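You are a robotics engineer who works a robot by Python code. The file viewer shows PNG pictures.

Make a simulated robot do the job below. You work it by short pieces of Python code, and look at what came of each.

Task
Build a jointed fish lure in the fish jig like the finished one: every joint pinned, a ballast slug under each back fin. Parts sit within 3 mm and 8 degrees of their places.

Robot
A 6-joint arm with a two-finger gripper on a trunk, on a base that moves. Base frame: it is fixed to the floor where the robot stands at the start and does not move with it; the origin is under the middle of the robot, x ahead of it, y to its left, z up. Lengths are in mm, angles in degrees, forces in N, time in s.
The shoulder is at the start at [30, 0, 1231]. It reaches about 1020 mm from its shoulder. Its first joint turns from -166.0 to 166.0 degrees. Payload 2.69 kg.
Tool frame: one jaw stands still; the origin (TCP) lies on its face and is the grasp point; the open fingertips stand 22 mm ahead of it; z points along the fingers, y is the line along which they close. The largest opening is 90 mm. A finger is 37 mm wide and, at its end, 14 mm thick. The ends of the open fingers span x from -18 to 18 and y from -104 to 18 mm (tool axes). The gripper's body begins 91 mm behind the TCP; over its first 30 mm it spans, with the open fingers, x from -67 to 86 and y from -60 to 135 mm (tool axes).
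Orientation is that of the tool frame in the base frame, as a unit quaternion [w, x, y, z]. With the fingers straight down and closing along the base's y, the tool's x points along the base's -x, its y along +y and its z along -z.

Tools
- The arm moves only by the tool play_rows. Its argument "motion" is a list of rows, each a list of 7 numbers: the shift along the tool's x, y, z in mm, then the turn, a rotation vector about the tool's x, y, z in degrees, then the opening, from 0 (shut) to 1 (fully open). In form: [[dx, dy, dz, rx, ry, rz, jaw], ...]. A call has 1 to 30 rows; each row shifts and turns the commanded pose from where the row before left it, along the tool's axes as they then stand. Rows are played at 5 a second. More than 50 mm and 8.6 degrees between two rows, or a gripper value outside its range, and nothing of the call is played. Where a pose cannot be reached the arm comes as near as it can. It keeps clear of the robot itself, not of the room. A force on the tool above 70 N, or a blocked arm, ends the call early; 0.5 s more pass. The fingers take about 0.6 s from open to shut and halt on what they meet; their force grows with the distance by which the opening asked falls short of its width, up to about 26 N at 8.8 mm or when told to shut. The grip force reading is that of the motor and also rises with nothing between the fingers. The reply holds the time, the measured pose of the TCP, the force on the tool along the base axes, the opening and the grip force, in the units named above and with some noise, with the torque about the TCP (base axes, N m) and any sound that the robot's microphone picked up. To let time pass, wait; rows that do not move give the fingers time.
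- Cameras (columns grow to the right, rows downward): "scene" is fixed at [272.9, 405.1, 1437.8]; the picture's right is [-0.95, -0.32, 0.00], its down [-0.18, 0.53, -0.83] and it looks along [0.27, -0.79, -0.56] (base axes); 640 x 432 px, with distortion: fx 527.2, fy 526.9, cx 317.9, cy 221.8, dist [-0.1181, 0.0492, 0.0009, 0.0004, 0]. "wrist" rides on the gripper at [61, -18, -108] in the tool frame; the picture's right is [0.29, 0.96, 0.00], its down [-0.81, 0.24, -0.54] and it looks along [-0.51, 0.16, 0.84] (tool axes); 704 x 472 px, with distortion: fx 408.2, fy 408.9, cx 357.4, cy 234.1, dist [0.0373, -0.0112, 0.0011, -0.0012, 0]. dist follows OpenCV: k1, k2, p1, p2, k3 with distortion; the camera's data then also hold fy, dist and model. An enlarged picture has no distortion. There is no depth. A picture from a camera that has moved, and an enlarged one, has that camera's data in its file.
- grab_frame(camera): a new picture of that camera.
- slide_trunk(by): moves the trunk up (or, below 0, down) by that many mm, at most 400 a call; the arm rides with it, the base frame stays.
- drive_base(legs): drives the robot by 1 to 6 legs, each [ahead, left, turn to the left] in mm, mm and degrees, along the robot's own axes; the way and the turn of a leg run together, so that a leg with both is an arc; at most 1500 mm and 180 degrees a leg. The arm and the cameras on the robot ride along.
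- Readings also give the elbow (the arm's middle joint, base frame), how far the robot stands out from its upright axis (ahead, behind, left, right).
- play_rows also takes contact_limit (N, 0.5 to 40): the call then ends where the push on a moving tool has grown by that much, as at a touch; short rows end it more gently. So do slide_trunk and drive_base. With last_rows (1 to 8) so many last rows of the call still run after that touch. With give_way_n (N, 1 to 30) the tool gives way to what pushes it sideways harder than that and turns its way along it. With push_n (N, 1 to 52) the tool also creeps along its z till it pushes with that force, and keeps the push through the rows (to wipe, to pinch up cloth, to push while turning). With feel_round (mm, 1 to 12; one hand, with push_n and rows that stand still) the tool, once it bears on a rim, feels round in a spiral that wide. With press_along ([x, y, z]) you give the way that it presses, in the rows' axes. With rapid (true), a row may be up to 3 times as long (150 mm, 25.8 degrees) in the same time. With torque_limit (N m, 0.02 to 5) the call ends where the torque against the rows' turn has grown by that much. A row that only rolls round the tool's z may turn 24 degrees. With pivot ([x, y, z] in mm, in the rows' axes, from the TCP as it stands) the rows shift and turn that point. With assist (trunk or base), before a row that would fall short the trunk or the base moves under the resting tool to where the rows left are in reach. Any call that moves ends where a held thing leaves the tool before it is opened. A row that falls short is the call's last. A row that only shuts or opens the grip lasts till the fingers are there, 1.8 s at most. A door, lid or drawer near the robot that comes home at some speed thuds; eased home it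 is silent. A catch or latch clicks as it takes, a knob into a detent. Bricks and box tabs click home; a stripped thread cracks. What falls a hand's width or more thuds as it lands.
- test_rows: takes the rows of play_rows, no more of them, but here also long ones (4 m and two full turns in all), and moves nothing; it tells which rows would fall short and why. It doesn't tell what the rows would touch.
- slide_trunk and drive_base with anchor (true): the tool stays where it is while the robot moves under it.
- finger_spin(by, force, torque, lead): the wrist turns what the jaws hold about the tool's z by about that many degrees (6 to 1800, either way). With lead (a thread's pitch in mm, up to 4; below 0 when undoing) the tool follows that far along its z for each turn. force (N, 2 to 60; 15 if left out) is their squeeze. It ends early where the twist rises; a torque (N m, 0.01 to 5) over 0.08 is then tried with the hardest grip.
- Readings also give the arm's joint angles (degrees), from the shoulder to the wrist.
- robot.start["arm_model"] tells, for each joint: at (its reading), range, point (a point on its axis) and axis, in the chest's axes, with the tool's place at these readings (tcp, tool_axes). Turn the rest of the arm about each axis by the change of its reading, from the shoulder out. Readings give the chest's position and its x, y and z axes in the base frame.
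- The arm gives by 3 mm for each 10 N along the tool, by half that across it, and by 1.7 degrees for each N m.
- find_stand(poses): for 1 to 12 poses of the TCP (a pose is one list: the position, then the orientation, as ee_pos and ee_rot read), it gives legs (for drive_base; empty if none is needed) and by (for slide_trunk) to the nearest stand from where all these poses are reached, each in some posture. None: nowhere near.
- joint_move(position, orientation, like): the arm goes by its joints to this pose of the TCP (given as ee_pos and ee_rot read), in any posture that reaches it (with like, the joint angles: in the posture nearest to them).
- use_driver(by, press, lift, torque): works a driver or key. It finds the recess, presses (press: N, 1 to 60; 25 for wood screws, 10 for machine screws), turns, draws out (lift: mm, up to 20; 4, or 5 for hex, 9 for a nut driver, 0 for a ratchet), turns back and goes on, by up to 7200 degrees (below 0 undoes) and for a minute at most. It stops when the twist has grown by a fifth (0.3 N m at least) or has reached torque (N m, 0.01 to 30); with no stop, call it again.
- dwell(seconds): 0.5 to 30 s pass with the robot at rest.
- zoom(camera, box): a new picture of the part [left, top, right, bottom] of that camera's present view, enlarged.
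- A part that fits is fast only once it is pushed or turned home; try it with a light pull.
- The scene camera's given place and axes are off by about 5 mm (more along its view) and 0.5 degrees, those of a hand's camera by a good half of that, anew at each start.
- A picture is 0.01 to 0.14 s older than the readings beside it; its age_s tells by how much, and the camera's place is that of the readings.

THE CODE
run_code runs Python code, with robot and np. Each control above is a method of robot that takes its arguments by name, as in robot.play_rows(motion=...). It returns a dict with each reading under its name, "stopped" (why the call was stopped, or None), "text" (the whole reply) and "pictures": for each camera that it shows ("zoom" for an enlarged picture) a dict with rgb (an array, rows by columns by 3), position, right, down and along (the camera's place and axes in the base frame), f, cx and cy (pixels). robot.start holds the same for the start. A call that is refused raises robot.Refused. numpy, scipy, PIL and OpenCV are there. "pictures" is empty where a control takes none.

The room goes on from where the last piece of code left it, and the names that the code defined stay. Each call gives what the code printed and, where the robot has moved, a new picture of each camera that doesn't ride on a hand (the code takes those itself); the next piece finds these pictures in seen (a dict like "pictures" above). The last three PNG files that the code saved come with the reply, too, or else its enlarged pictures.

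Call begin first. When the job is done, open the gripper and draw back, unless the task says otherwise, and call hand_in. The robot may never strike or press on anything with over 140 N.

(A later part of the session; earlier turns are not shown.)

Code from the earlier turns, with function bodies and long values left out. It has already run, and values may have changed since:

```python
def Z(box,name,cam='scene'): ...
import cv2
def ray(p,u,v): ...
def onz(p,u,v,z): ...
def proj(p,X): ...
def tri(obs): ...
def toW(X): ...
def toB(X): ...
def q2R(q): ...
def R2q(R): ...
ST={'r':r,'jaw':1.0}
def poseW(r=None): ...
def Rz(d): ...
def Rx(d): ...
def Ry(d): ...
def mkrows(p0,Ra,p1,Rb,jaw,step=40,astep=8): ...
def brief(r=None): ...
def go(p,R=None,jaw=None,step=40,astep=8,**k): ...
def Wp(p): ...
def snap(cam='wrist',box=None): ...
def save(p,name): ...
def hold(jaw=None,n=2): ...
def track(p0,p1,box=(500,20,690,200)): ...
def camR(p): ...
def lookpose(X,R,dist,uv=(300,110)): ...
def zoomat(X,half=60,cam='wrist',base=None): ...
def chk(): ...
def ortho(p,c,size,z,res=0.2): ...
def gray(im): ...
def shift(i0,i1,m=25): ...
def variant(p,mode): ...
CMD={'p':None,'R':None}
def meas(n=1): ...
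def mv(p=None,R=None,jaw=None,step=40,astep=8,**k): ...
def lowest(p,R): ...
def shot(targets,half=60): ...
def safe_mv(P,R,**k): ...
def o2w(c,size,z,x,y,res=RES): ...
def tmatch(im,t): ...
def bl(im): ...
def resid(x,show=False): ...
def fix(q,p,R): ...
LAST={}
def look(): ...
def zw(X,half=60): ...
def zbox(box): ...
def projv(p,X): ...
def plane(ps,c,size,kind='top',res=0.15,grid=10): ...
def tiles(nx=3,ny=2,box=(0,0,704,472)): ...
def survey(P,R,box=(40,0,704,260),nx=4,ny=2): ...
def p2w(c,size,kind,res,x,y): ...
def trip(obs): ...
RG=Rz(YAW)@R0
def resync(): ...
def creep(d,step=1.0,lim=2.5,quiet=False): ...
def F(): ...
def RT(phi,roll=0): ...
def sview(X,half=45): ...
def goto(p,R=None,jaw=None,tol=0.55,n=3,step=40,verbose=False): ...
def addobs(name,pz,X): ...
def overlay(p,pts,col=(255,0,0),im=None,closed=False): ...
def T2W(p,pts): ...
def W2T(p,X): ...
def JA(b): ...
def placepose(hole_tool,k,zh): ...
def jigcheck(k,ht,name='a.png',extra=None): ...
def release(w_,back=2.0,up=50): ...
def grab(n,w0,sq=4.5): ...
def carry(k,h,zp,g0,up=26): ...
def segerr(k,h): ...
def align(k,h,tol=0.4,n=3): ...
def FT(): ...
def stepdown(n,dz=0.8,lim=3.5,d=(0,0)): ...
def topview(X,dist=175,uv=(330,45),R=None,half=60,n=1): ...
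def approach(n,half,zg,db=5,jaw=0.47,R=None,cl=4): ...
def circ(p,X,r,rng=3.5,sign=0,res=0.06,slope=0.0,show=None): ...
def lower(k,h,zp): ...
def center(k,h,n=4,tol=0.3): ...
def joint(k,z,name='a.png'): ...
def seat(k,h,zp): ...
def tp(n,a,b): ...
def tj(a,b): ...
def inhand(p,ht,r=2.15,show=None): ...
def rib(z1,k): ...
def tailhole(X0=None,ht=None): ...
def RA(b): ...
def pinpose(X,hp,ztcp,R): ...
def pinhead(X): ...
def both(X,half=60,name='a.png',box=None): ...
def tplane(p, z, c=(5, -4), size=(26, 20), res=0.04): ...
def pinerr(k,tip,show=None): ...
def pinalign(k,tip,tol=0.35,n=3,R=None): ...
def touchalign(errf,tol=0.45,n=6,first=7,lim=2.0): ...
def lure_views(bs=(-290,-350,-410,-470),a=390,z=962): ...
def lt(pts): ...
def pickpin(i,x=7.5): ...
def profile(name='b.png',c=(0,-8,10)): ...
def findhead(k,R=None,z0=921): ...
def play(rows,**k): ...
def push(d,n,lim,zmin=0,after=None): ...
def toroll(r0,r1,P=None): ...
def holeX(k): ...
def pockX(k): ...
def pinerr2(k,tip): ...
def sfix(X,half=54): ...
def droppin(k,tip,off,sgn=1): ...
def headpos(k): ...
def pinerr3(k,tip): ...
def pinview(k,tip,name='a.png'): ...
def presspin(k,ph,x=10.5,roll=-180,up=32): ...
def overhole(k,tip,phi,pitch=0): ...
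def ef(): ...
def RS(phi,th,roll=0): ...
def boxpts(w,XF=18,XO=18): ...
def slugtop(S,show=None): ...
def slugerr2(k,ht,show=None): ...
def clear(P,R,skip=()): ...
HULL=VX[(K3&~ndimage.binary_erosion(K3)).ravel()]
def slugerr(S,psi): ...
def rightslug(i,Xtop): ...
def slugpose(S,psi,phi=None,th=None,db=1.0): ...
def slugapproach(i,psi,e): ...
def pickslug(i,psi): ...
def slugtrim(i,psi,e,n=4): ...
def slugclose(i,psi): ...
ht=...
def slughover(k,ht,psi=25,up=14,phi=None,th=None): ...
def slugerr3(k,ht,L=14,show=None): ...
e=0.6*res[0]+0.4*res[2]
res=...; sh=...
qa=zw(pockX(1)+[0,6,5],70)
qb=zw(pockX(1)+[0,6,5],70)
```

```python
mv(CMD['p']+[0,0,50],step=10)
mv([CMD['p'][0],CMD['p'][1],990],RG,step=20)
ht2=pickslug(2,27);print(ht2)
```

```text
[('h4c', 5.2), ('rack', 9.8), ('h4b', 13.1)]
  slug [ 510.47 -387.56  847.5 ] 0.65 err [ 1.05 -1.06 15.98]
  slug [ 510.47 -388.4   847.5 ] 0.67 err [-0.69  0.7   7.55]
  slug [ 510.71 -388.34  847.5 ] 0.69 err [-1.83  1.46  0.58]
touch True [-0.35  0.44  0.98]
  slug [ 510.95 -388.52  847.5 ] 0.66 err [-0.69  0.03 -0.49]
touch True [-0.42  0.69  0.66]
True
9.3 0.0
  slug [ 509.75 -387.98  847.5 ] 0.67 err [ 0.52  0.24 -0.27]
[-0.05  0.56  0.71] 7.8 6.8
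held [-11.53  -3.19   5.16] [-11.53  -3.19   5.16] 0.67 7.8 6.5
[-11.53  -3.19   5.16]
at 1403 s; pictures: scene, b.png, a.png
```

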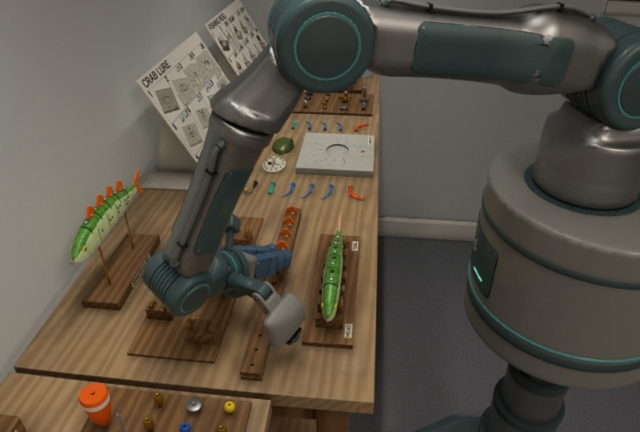

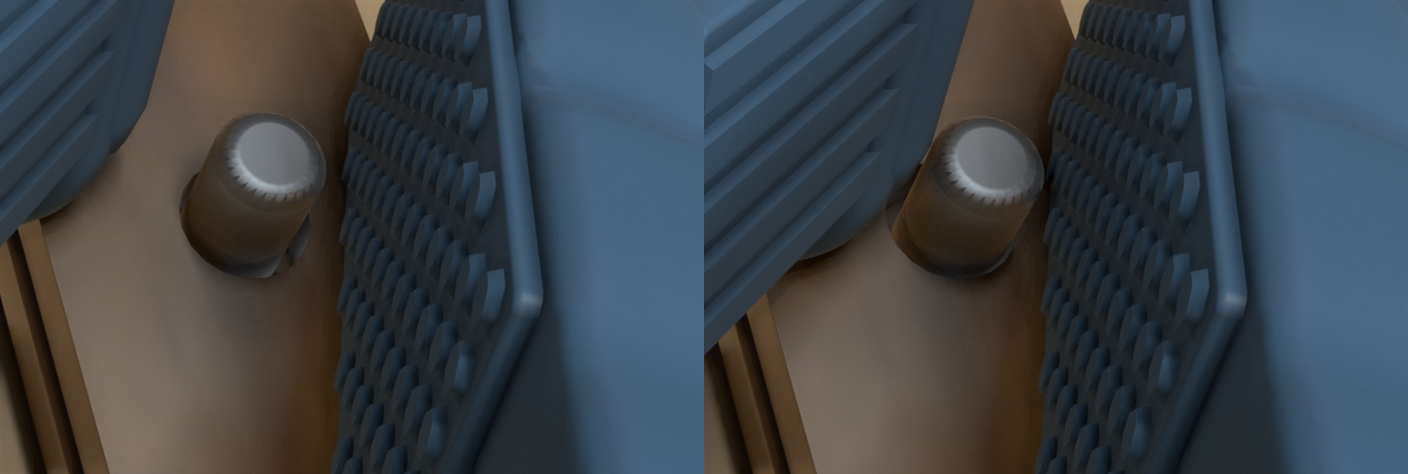

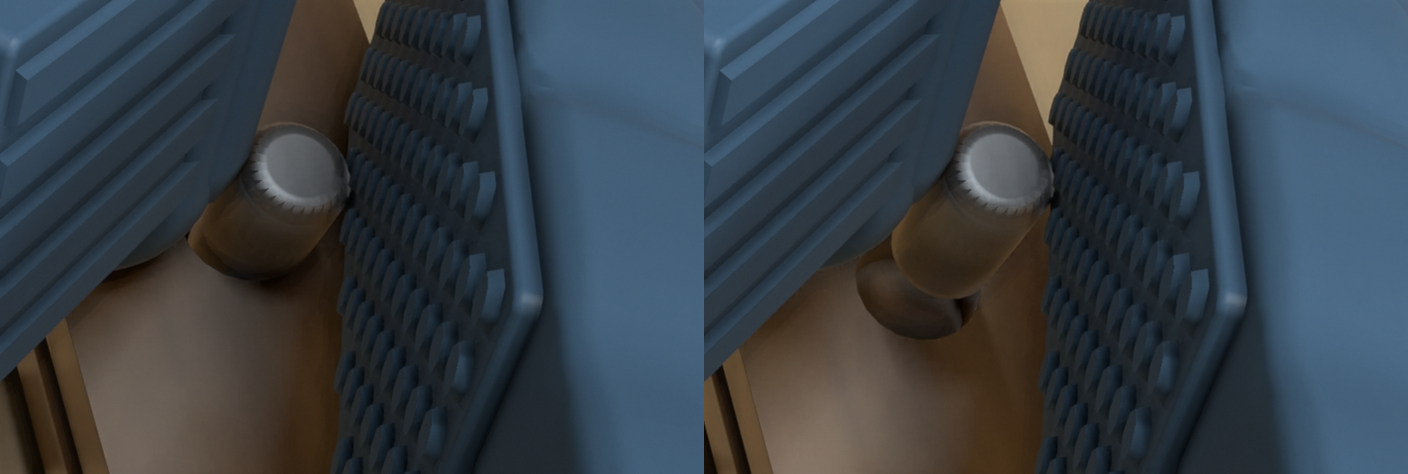

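```python
print(HULL.shape)
bs=np.array([-270,-304,-322,-340,-357.6,-375.5,-393.5,-411.7,-429.7,-447.8,-470]);zs=np.array([897,902,904.3,905,904.3,902,898.3,893.6,887.7,882.3,876])
def fishpts():
    out=[]
    for b in np.arange(-470,-270,1.5):
        zc=np.interp(-b,-bs,zs)
        for t in np.radians(np.arange(-90,91,8)): out.append([405.8+15*np.sin(t),b,zc-24+24*np.cos(t)])
    for k,zt in enumerate([905.4,908.7,905.6,897.3,885.9]):
        H=holeX(k)
        for t in np.radians(np.arange(0,360,30)):
            out.append([H[0]+3.6*np.cos(t),H[1]+3.6*np.sin(t),zt-1.5]);out.append([H[0]+2*np.cos(t),H[1]+2*np.sin(t),zt])
    return np.array(out)
FP=fishpts()
from scipy.spatial import cKDTree
FTREE=cKDTree(FP)
def fclear(P,R):
    X=P+HULL@R.T;d,i=FTREE.query(X);j=np.argmin(d);return round(d[j],1),HULL[j],FP[i[j]]
for k in (1,2,3):
  for psi in (15,25,35,45):
    R=RS(9.5,65,-psi);P=pockX(k)+[0,0,9]-R@ht2;print(k,psi,fclear(P,R))
R=slughover(2,ht2,psi=25,up=8,phi=9.5)
sh=[];res=slugerr3(2,ht2,show=sh)
save(np.hstack([LAST['zz']['rgb'][:435],sview(pockX(2)+[0,0,12],54)['rgb'][:435]]),'a.png')
save(np.hstack([cv2.resize(s,(330,330)) for s in sh]),'b.png')
```

```text
(12666, 3)
1 15 (np.float64(12.7), array([-30., -10., -30.]), array([ 413.3 , -321.5 ,  901.02]))
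1 25 (np.float64(14.7), array([-25.,   5., -30.]), array([ 409.43, -321.5 ,  903.52]))
1 35 (np.float64(17.4), array([-25.,   5., -30.]), array([ 411.42, -323.  ,  902.59]))
1 45 (np.float64(20.9), array([-25.,   5., -30.]), array([ 413.3 , -326.  ,  901.24]))
2 15 (np.float64(7.1), array([-25.,   5., -30.]), array([ 407.37, -354.5 ,  904.29]))
2 25 (np.float64(9.3), array([-25.,   5., -30.]), array([ 411.42, -356.  ,  902.62]))
2 35 (np.float64(12.9), array([-25.,   5., -30.]), array([ 413.3 , -357.5 ,  901.09]))
2 45 (np.float64(16.2), array([-20. ,  17.5, -30. ]), array([ 409.43, -354.5 ,  903.71]))
3 15 (np.float64(2.4), array([-25.,   5., -30.]), array([ 407.37, -390.5 ,  898.79]))
3 25 (np.float64(5.3), array([-25.,   5., -30.]), array([ 411.42, -392.  ,  896.86]))
3 35 (np.float64(8.7), array([-20. ,  17.5, -30. ]), array([ 407.37, -387.5 ,  899.4 ]))
3 45 (np.float64(11.7), array([-20. ,  17.5, -30. ]), array([ 411.42, -389.  ,  897.48]))
  top [-11.55  -3.06   5.16] 0.7 bot-top [-0.18  0.3 ] 0.4 | pocket [0.5  1.44] 0.39 | via pin [0.68 0.72] 0.84 | gap 10.4
at 1413 s; pictures: scene, a.png, b.png
```

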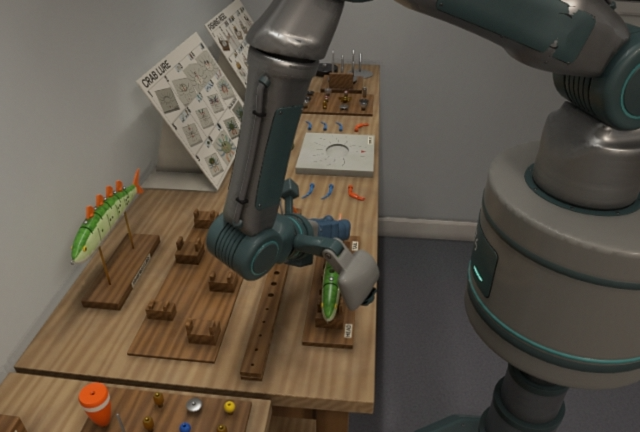

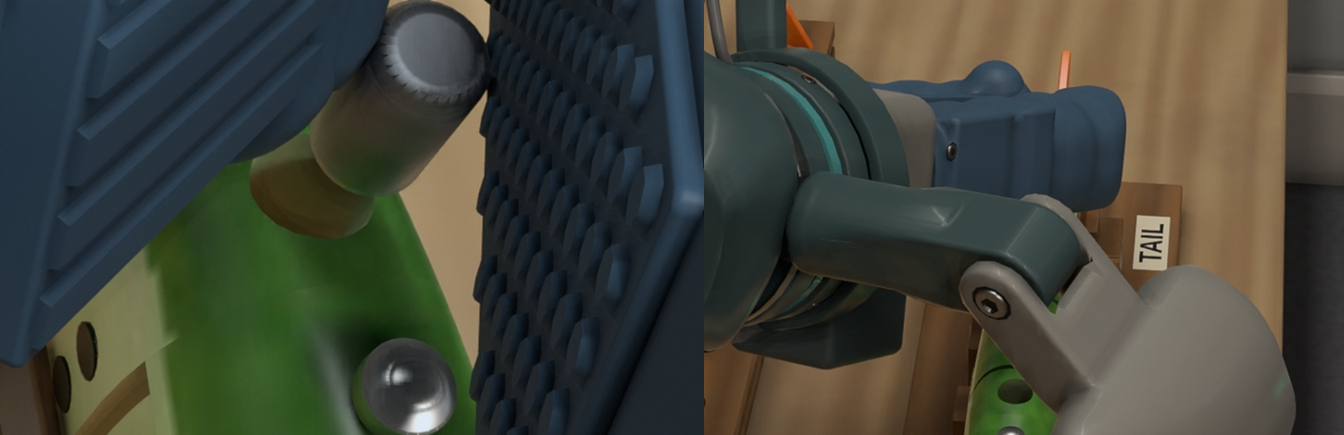

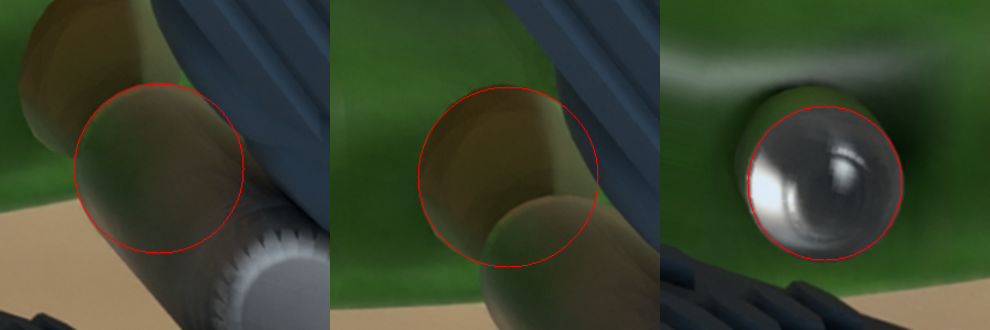

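```python
t=creep([-0.5,-0.6,-7.0],1.0,1.8)
sh=[];res=slugerr3(2,ht2,show=sh)
e=0.5*res[0]+0.5*res[2]
if np.abs(e).max()>0.5:
    mv(CMD['p']+[-0.75*e[0],-0.75*e[1],-0.5]);sh=[];res=slugerr3(2,ht2,show=sh)
save(np.hstack([LAST['zz']['rgb'][:435],sview(pockX(2)+[0,0,12],54)['rgb'][:435]]),'a.png')
save(np.hstack([cv2.resize(s,(330,330)) for s in sh]),'b.png')
```

```text
top [-11.55  -3.06   5.16] 0.71 bot-top [-0.18  0.3 ] 0.48 | pocket [-0.47  0.51] 0.32 | via pin [-0.41 -0.39] 0.73 | gap 4.2
at 1415 s; pictures: scene, a.png, b.png
```

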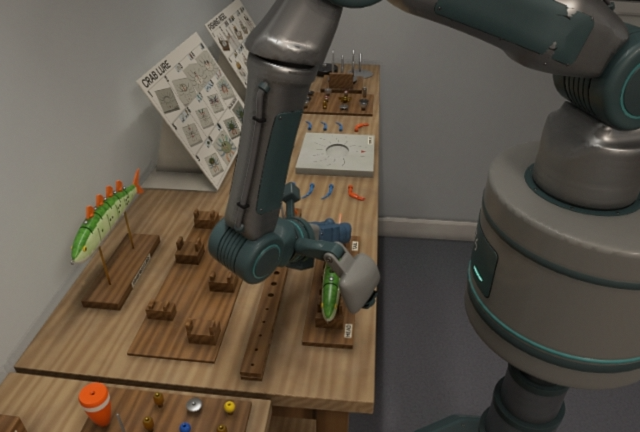

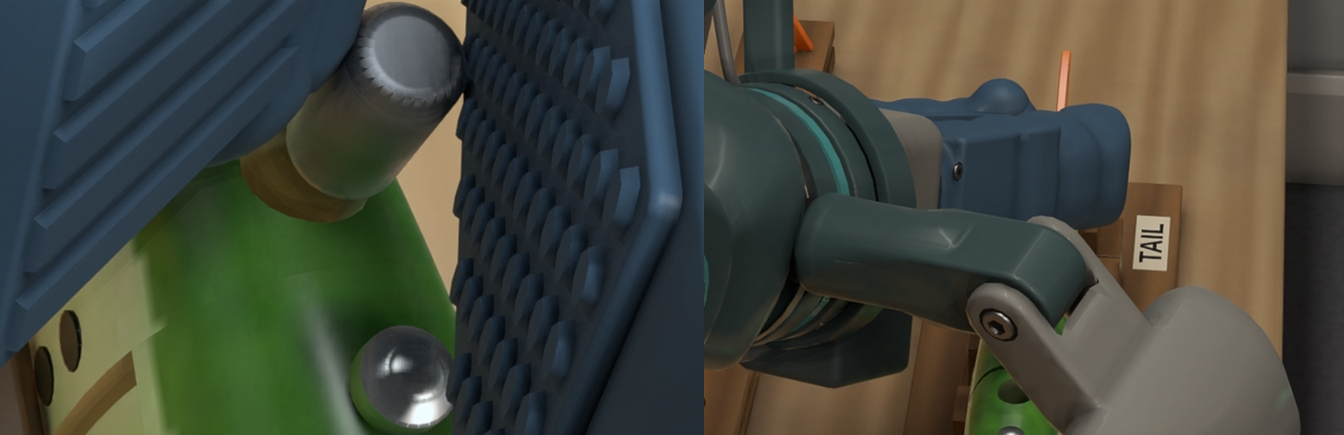

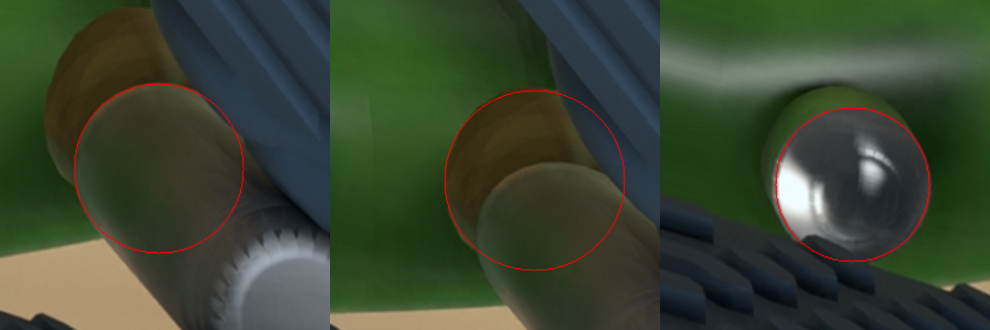

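```python
t=creep([0.6,0,-2.5],0.7,1.8)
sh=[];res=slugerr3(2,ht2,show=sh);qa=LAST['zz']
e=0.4*res[0]+0.6*res[2]
if np.abs(e).max()<0.7:
    t=creep([0,0,-res[3]-5.0],0.7,1.8)
    sh=[];res=slugerr3(2,ht2,show=sh);print(F())
save(np.hstack([qa['rgb'][:435],LAST['zz']['rgb'][:435]]),'a.png')
```

```text
top [-11.55  -3.06   5.16] 0.71 bot-top [-0.18  0.3 ] 0.47 | pocket [-0.29  0.39] 0.33 | via pin [-0.35  0.03] 0.63 | gap 1.8
  touch: stopped in row 3: the force on the tool changed by as much as was asked; the commanded pos p [ 404.63 -393.89  925.75] F [-0.24 -0.15 -0.4 ] mean [ 0.37 -0.17 -0.35]
  top [-11.53  -3.09   5.21] 0.71 bot-top [-0.3   0.24] 0.47 | pocket [1.52 0.23] 0.33 | via pin [-0.52  0.35] 0.63 | gap 0.5
[ 0.32 -0.47 -0.52]
at 1419 s; pictures: scene, a.png
```

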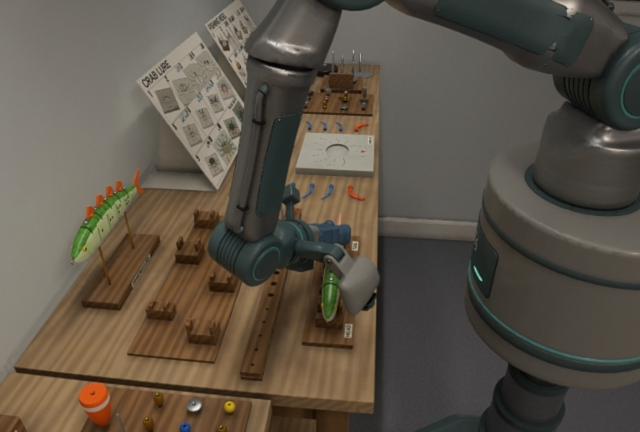

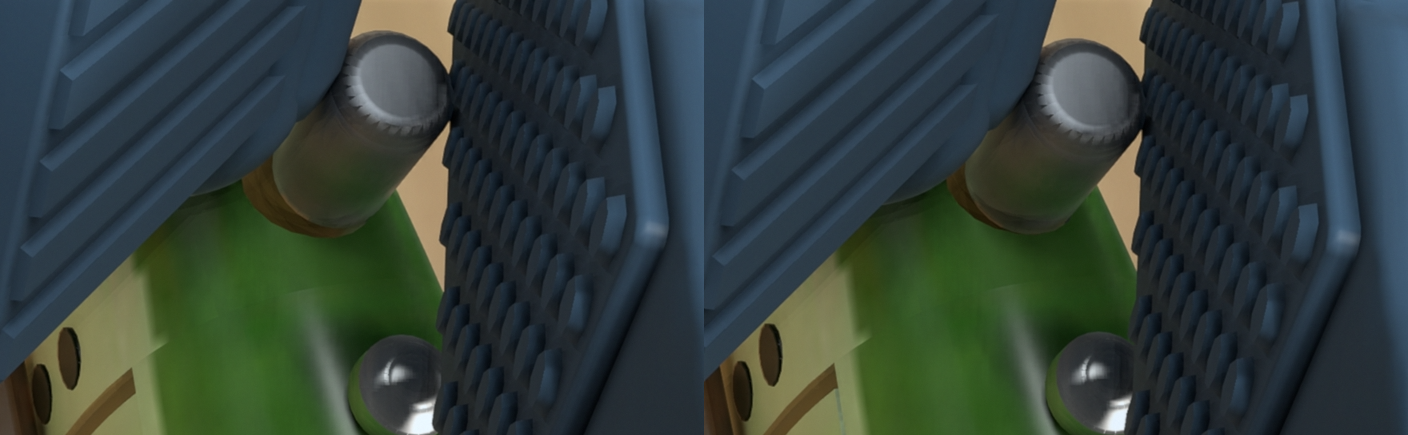

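```python
mv(CMD['p']+[0.65,-0.4,0.5])
sh=[];res=slugerr3(2,ht2,show=sh);qa=LAST['zz']
t=creep([0,0,-res[3]-5.0],0.7,1.8)
sh=[];res=slugerr3(2,ht2,show=sh);print(F())
save(np.hstack([qa['rgb'][:435],LAST['zz']['rgb'][:435]]),'a.png')
```

```text
top [-11.53  -3.09   5.21] 0.71 bot-top [-0.24  0.24] 0.5 | pocket [ 0.46 -0.49] 0.39 | via pin [-0.02 -0.67] 0.65 | gap 2.0
  touch: stopped in row 3: the force on the tool changed by as much as was asked; the commanded pos p [ 404.85 -394.26  926.41] F [0.02 0.1  0.  ] mean [ 0.03 -0.3   0.03]
  top [-11.78  -3.13   4.65] 0.71 bot-top [-0.78 -1.14] 0.41 | pocket [0.67 1.07] 0.34 | via pin [0.13 0.53] 0.61 | gap 1.1
[ 0.32 -0.07  0.03]
at 1423 s; pictures: scene, a.png
```

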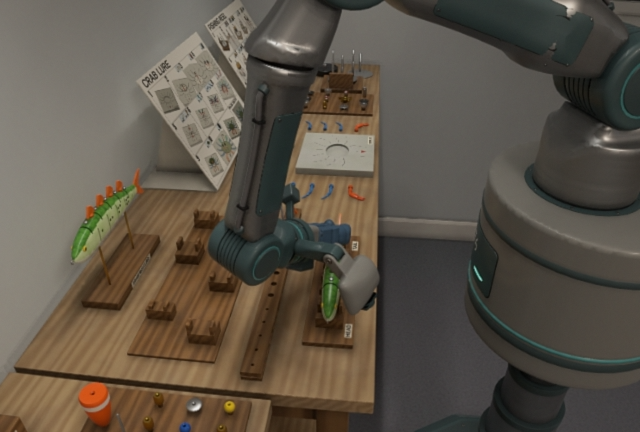

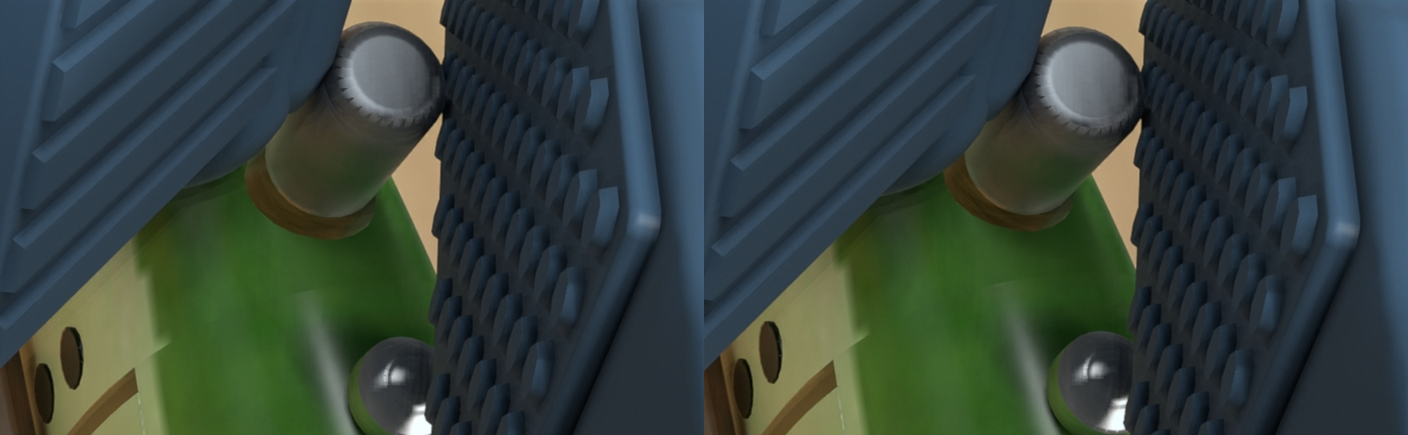

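```python
ims=[]
for j in range(4):
    mv(CMD['p']+[0,0,-0.8]);res=slugerr3(2,ht2);f=toW(ST['r']['mean force']);print(f);ims.append(LAST['zz']['rgb'][:300,150:500])
    if np.linalg.norm(f)>1.5: break
save(np.hstack(ims),'a.png')
```

```text
top [-11.78  -3.08   4.67] 0.71 bot-top [-0.6   0.54] 0.42 | pocket [0.92 0.54] 0.38 | via pin [0.32 0.06] 0.59 | gap 1.0
[-0.06 -0.14  0.05]
  top [-11.78  -3.08   4.67] 0.71 bot-top [-0.66  0.48] 0.39 | pocket [0.91 0.56] 0.38 | via pin [0.31 0.08] 0.55 | gap 0.8
[-0.4   0.31  3.22]
at 1425 s; pictures: scene, a.png
```

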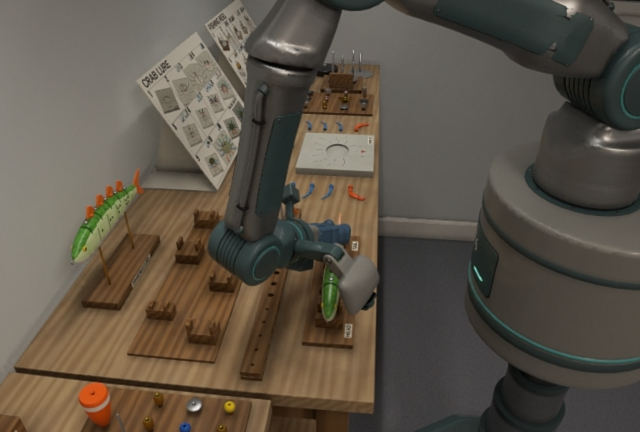

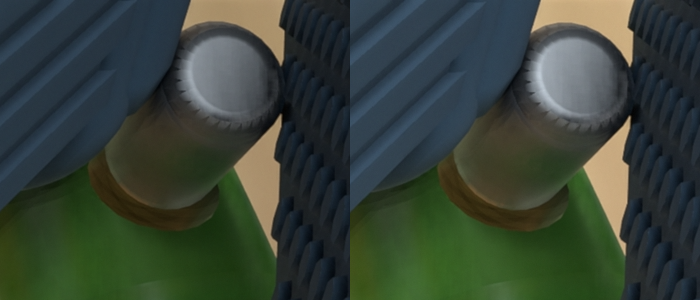

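```python
mv(CMD['p']+[0,0,1.6]);mv(CMD['p']+[0.9,0.45,0]);res=slugerr3(2,ht2,L=16)
ims=[LAST['zz']['rgb'][:300,150:500]]
for j in range(3):
    mv(CMD['p']+[0,0,-0.9]);res=slugerr3(2,ht2,L=16);f=toW(ST['r']['mean force']);print(f);ims.append(LAST['zz']['rgb'][:300,150:500])
    if np.linalg.norm(f)>1.5: break
save(np.hstack(ims),'a.png')
```

```text
top [-11.78  -3.08   4.67] 0.71 bot-top [-0.9  -1.14] 0.37 | pocket [1.74 1.03] 0.42 | via pin [1.32 0.55] 0.47 | gap -0.7
  top [-11.75  -3.1    4.72] 0.72 bot-top [-1.62 -1.92] 0.37 | pocket [2.07 0.9 ] 0.44 | via pin [1.65 0.36] 0.38 | gap -1.3
[0.09 0.36 0.1 ]
  top [-11.78  -3.08   4.67] 0.72 bot-top [-1.86 -1.68] 0.3 | pocket [2.05 1.8 ] 0.33 | via pin [0.01 1.86] 0.31 | gap -2.6
[-0.16  0.22 -0.18]
  top [-11.78  -3.08   4.67] 0.72 bot-top [-2.4 -2.4] 0.32 | pocket [1.38 0.03] 0.31 | via pin [0.66 1.11] 0.39 | gap -3.8
[ 0.2   0.33 -0.09]
at 1429 s; pictures: scene, a.png
```

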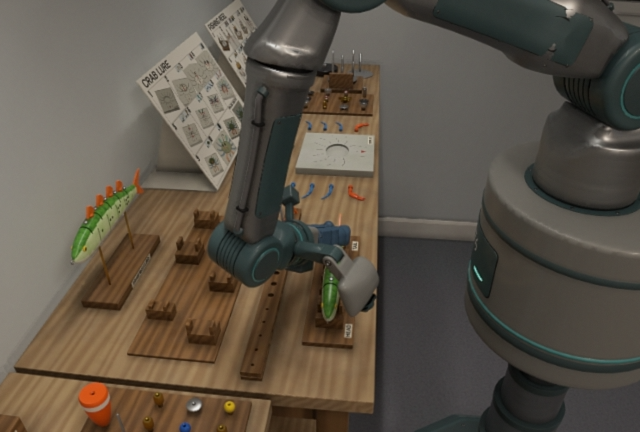

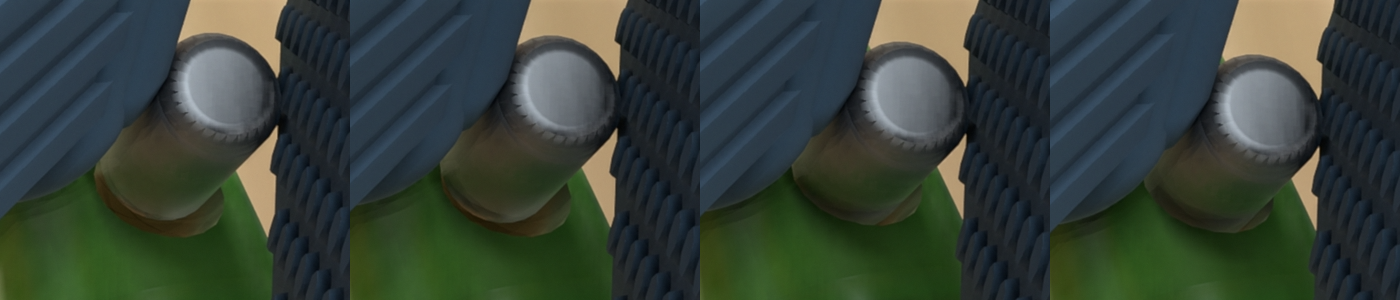

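```python
t=creep([-0.2,0,-3.5],0.7,1.8);res=slugerr3(2,ht2,L=16);print(F());qa=LAST['zz']
if res[3]<-5.5:
    hold(13/90,3);mv(CMD['p']+[-1.0,0.5,2.5]);look()
qb=zw(pockX(2)+[0,6,5],70);print(F())
save(np.hstack([qa['rgb'][:435],qb['rgb'][:435]]),'a.png')
```

```text
top [-11.78  -3.08   4.67] 0.73 bot-top [1.62 2.46] 0.16 | pocket [1.06 0.38] 0.29 | via pin [-0.44  0.08] 0.25 | gap -7.4
[-0.3   0.53 -0.14]
[ 0.05 -0.49  0.12]
at 1434 s; pictures: scene, a.png
```

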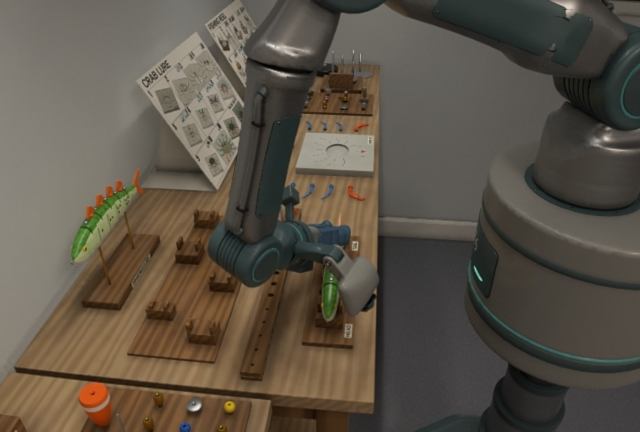

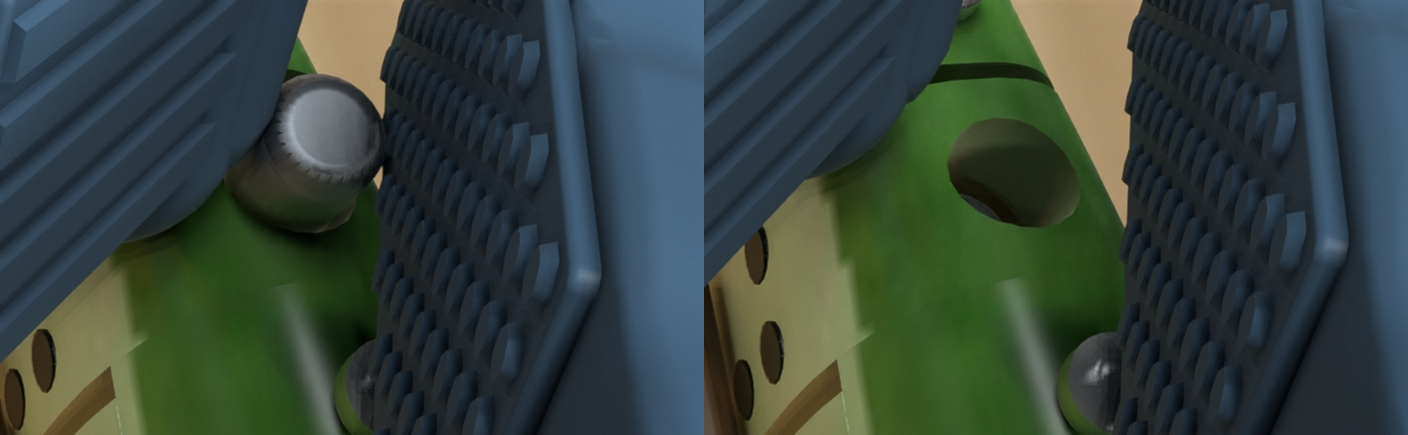

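```python
mv(CMD['p']+[0,0,50],step=10)
mv([CMD['p'][0],CMD['p'][1],990],RG,step=20)
ht3=pickslug(3,25);print(ht3)
```

```text
[('jig', 7.4), ('rack', 9.1), ('h4c', 9.7)]
  slug [ 510.84 -418.1   847.5 ] 0.64 err [ 1.01 -1.05 15.78]
  slug [ 511.14 -418.52  847.5 ] 0.69 err [-1.59  1.07  6.05]
  slug [ 510.48 -418.82  847.5 ] 0.68 err [-0.72  0.24  6.34]
  slug [ 510.   -419.48  847.5 ] 0.71 err [-1.83  0.79  0.68]
touch True [-0.33  0.63  0.85]
  slug [ 510.72 -418.82  847.5 ] 0.68 err [0.35 0.25 0.05]
touch True [-0.35 -0.51  1.42]
True
9.0 0.2
  slug [ 510.3  -417.92  847.5 ] 0.67 err [0.98 0.26 0.25]
[-0.09  0.31  1.06] 7.1 18.1
held [-11.89  -2.92   5.47] [-11.89  -2.92   5.47] 0.67 7.1 18.4
[-11.89  -2.92   5.47]
at 1472 s; pictures: scene, b.png, a.png
```

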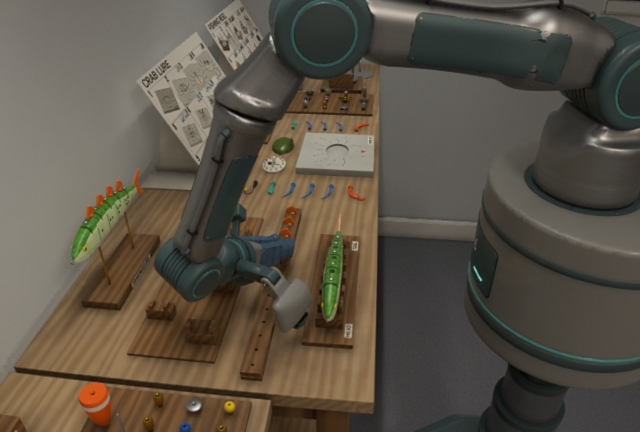

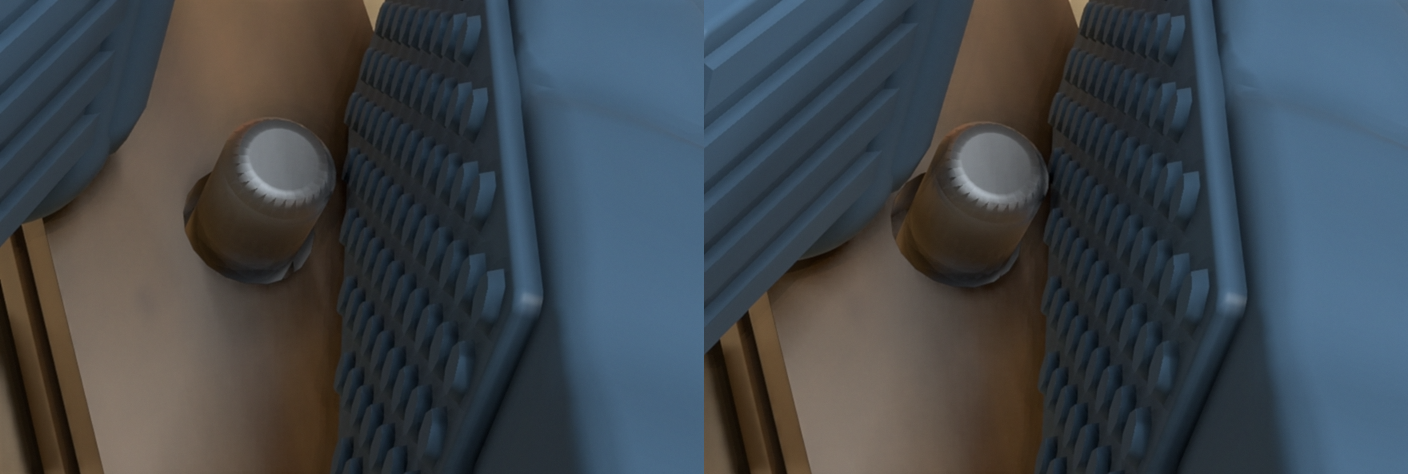

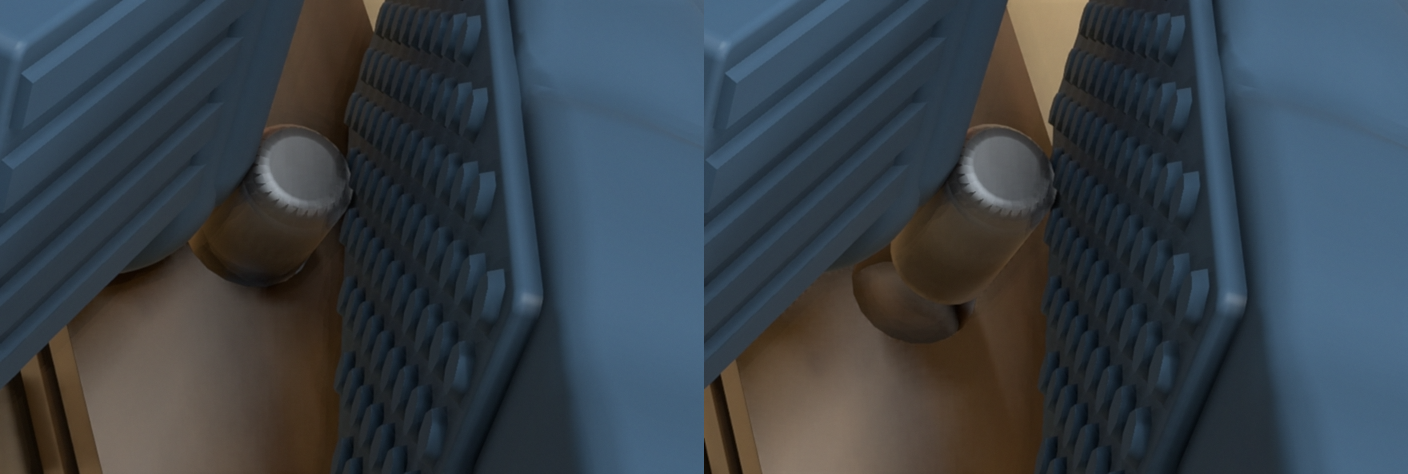

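```python
R=slughover(3,ht3,psi=30,up=8,phi=8.5)
sh=[];res=slugerr3(3,ht3,L=15,show=sh)
save(np.hstack([LAST['zz']['rgb'][:435],sview(pockX(3)+[0,0,12],54)['rgb'][:435]]),'a.png')
save(np.hstack([cv2.resize(s,(330,330)) for s in sh]),'b.png')
```

```text
top [-11.92  -2.89   5.43] 0.73 bot-top [-0.18  0.06] 0.35 | pocket [0.19 0.53] 0.49 | via pin [-0.23  0.65] 0.71 | gap 10.1
at 1482 s; pictures: scene, a.png, b.png
```

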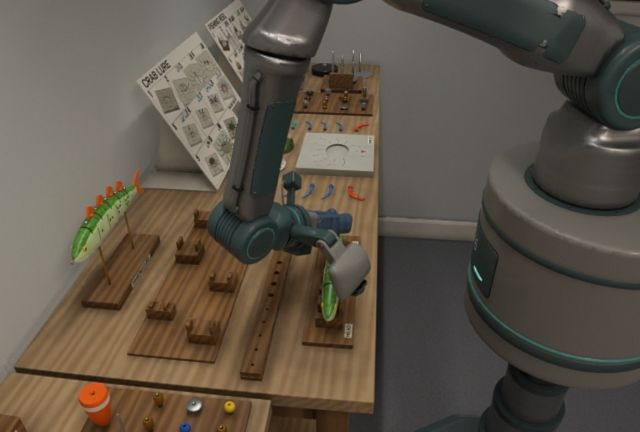

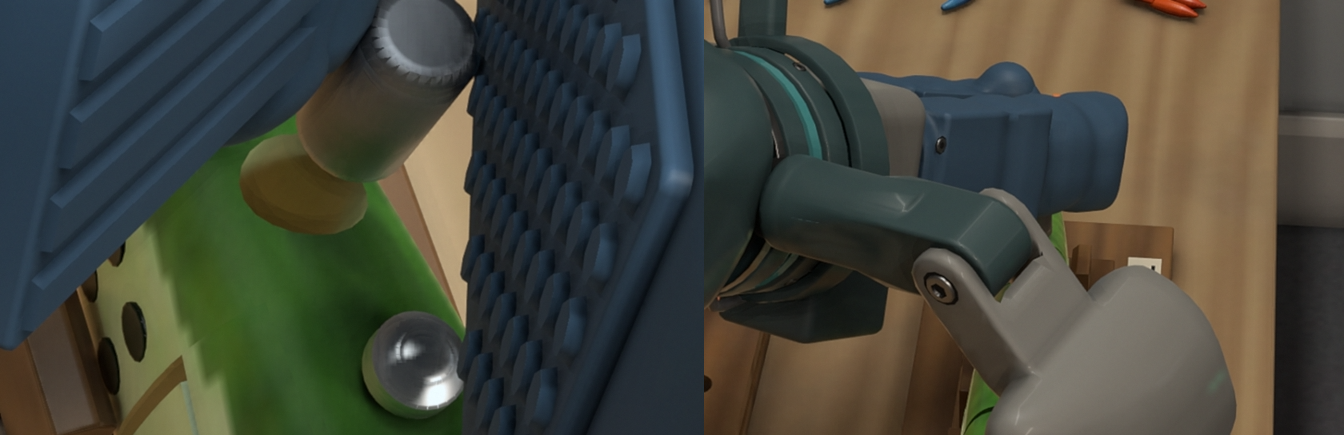

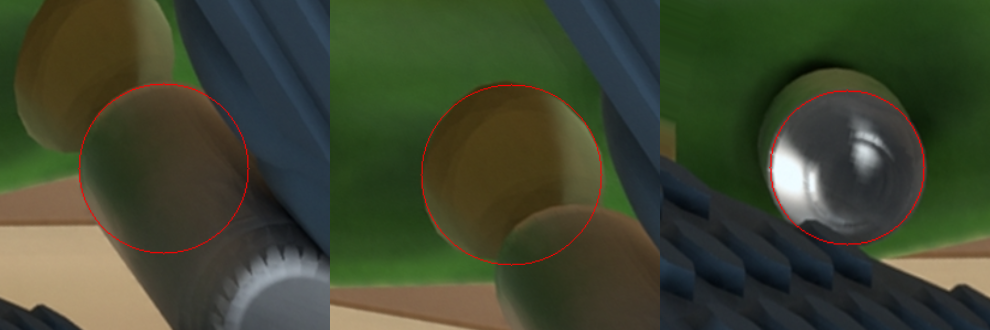

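```python
t=creep([0.8,0,-7.5],1.0,1.8)
sh=[];res=slugerr3(3,ht3,L=15,show=sh);qa=LAST['zz']
save(np.hstack([LAST['zz']['rgb'][:435],sview(pockX(3)+[0,0,12],54)['rgb'][:435]]),'a.png')
save(np.hstack([cv2.resize(s,(330,330)) for s in sh]),'b.png')
```

```text
top [-11.92  -2.89   5.43] 0.73 bot-top [-0.12  0.18] 0.42 | pocket [1.69 0.67] 0.43 | via pin [0.19 0.37] 0.31 | gap 2.5
at 1484 s; pictures: scene, a.png, b.png
```

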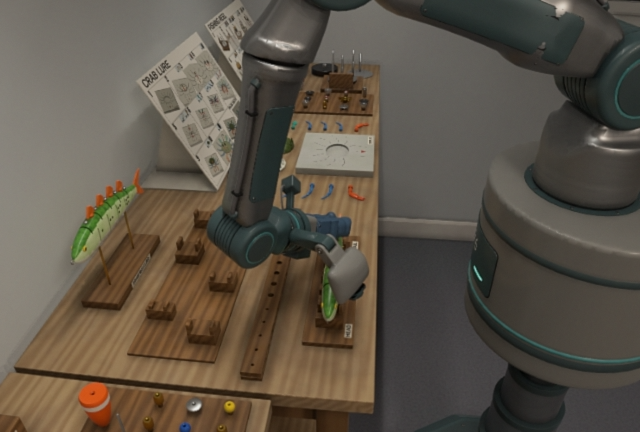

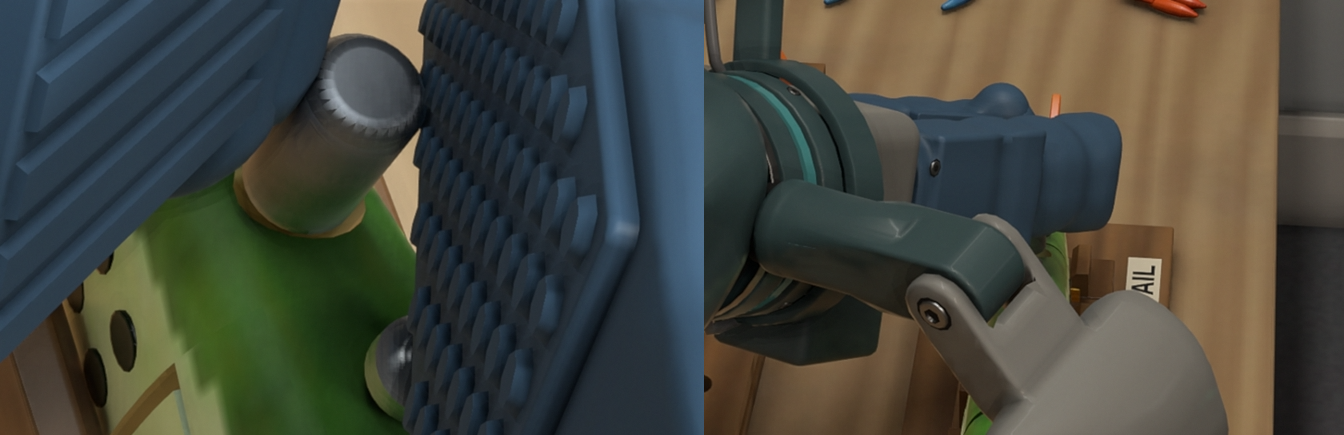

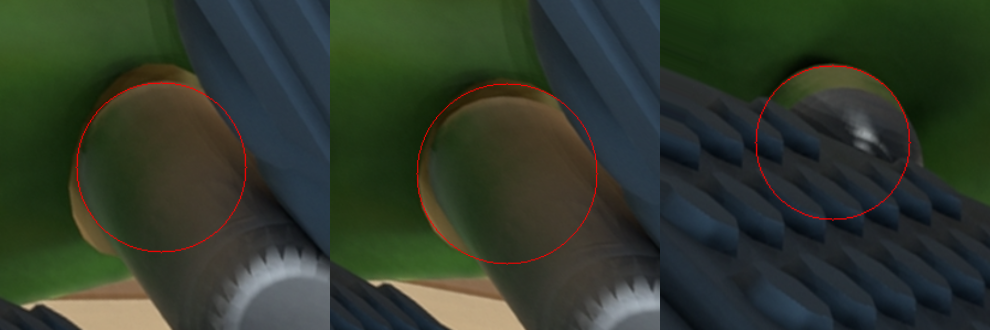

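```python
mv(CMD['p']+[-0.6,-0.4,-0.3]);res=slugerr3(3,ht3,L=15)
ims=[LAST['zz']['rgb'][:300,150:500]]
for j in range(6):
    mv(CMD['p']+[0,0,-0.9]);res=slugerr3(3,ht3,L=15);f=toW(ST['r']['mean force']);print(f);ims.append(LAST['zz']['rgb'][:300,150:500])
    if np.linalg.norm(f)>1.5: break
save(np.hstack(ims[-4:]),'a.png')
```

```text
top [-11.92  -2.89   5.43] 0.73 bot-top [-0.48  0.06] 0.42 | pocket [ 0.47 -0.15] 0.43 | via pin [-0.97 -0.33] 0.42 | gap 1.7
  top [-11.92  -2.89   5.43] 0.73 bot-top [-0.54  0.12] 0.41 | pocket [ 0.63 -0.61] 0.47 | via pin [-0.63 -0.67] 0.36 | gap 1.0
[0.33 0.06 0.09]
  top [-11.92  -2.89   5.43] 0.73 bot-top [-0.18  0.12] 0.4 | pocket [ 0.78 -0.05] 0.42 | via pin [-0.66 -0.23] 0.35 | gap 1.0
[-0.1   0.   -0.01]
  top [-11.92  -2.89   5.43] 0.73 bot-top [-0.06  0.18] 0.35 | pocket [ 0.97 -0.44] 0.34 | via pin [-0.71  0.22] 0.3 | gap -0.1
[ 0.16 -0.03 -0.26]
  top [-11.92  -2.89   5.43] 0.73 bot-top [-1.5  -0.66] 0.31 | pocket [ 0.69 -0.07] 0.31 | via pin [-0.57  0.41] 0.28 | gap -1.1
[-0.2  -0.19 -0.21]
  top [-11.92  -2.89   5.43] 0.74 bot-top [-0.66 -0.12] 0.38 | pocket [ 0.69 -0.77] 0.33 | via pin [-1.35 -0.17] 0.31 | gap -0.9
[ 0.07  0.1  -0.12]
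  top [-11.92  -2.89   5.43] 0.73 bot-top [-1.5 -0.6] 0.35 | pocket [ 0.25 -0.06] 0.31 | via pin [-1.31 -0.54] 0.24 | gap -2.6
[-0.29 -0.13  0.31]
at 1491 s; pictures: scene, a.png
```

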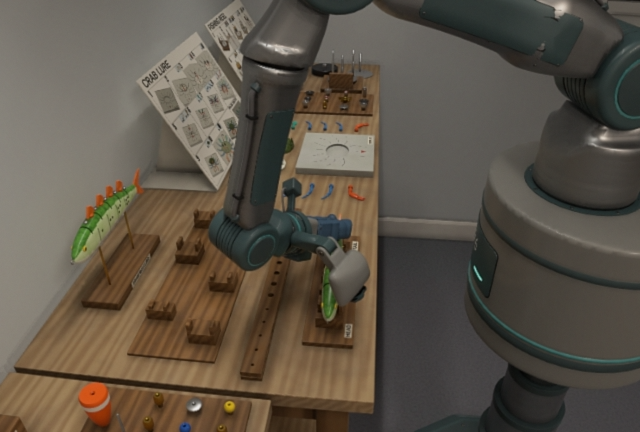

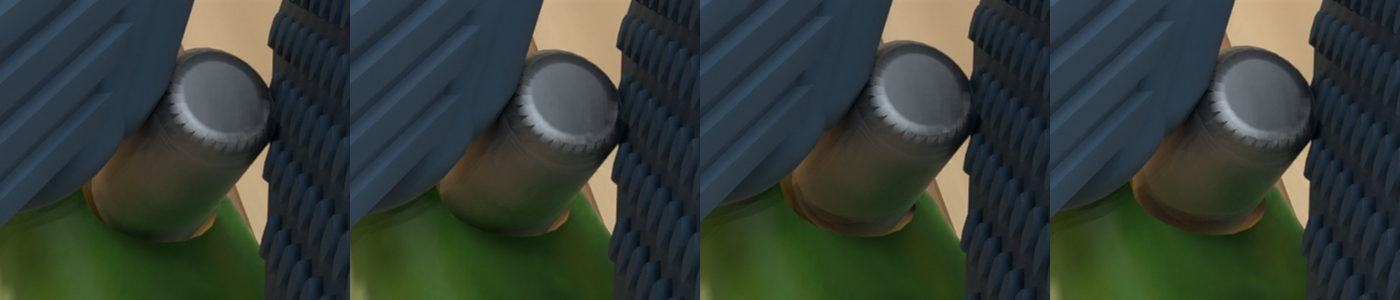

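```python
t=creep([0.3,0.2,-3.5],0.7,1.8);res=slugerr3(3,ht3,L=15);print(F());qa=LAST['zz']
save(np.hstack([qa['rgb'][:435],sview(pockX(3)+[0,0,12],54)['rgb'][:435]]),'a.png')
```

```text
top [-11.92  -2.89   5.43] 0.74 bot-top [-2.46 -1.62] 0.27 | pocket [ 0.72 -0.61] 0.34 | via pin [-1.14 -0.37] 0.17 | gap -5.9
[ 0.12 -0.01  0.09]
at 1494 s; pictures: scene, a.png
```

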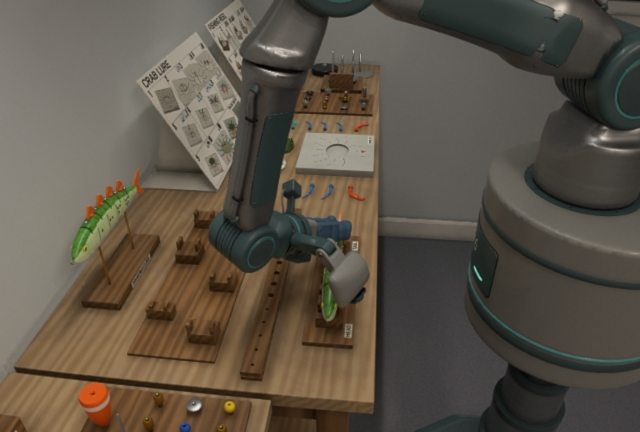

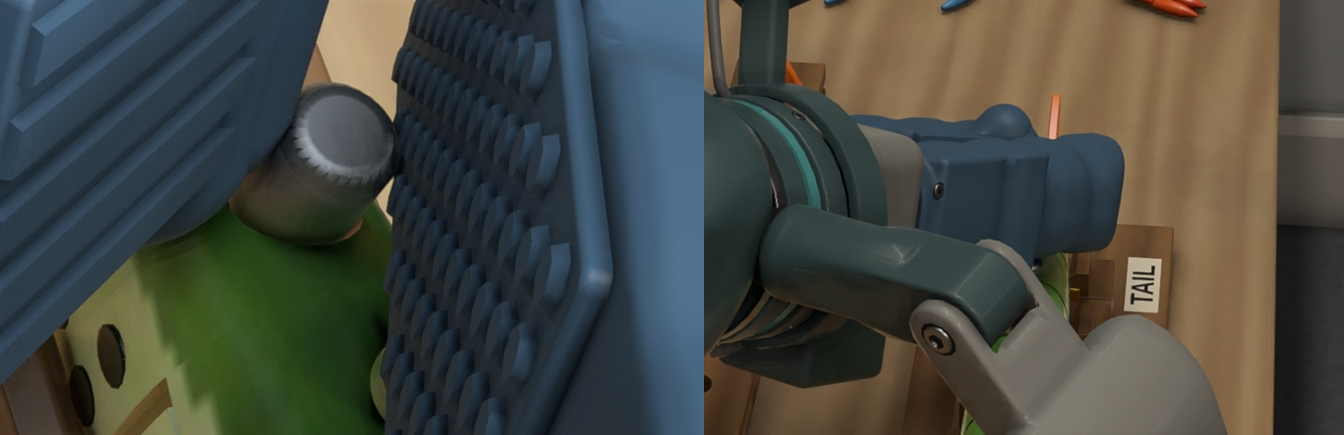

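```python
hold(13/90,3);mv(CMD['p']+[-1.0,0.5,2.5]);look();qb=zw(pockX(3)+[0,6,5],70);print(F())
mv(CMD['p']+[0,0,55],step=10)
mv([CMD['p'][0],CMD['p'][1],990],RG,step=20)
ims=[]
for k in (3,2,1,0):
    Pk=pockX(k)
    # put the camera straight over the pocket
    camo=RG@np.array([61,-18,-108.]);print(camo) if k==3 else None
    mv([392,Pk[1]+22,975],RG,jaw=0.5);look();q=zw(Pk,45);ims.append(cv2.resize(q['rgb'][:,116:588],(350,350)))
save(np.hstack(ims),'a.png');save(qb['rgb'],'b.png')
```

```text
[ 0.09  0.02 -0.19]
[ 18.34 -60.9  108.  ]
at 1507 s; pictures: scene, a.png, b.png
```

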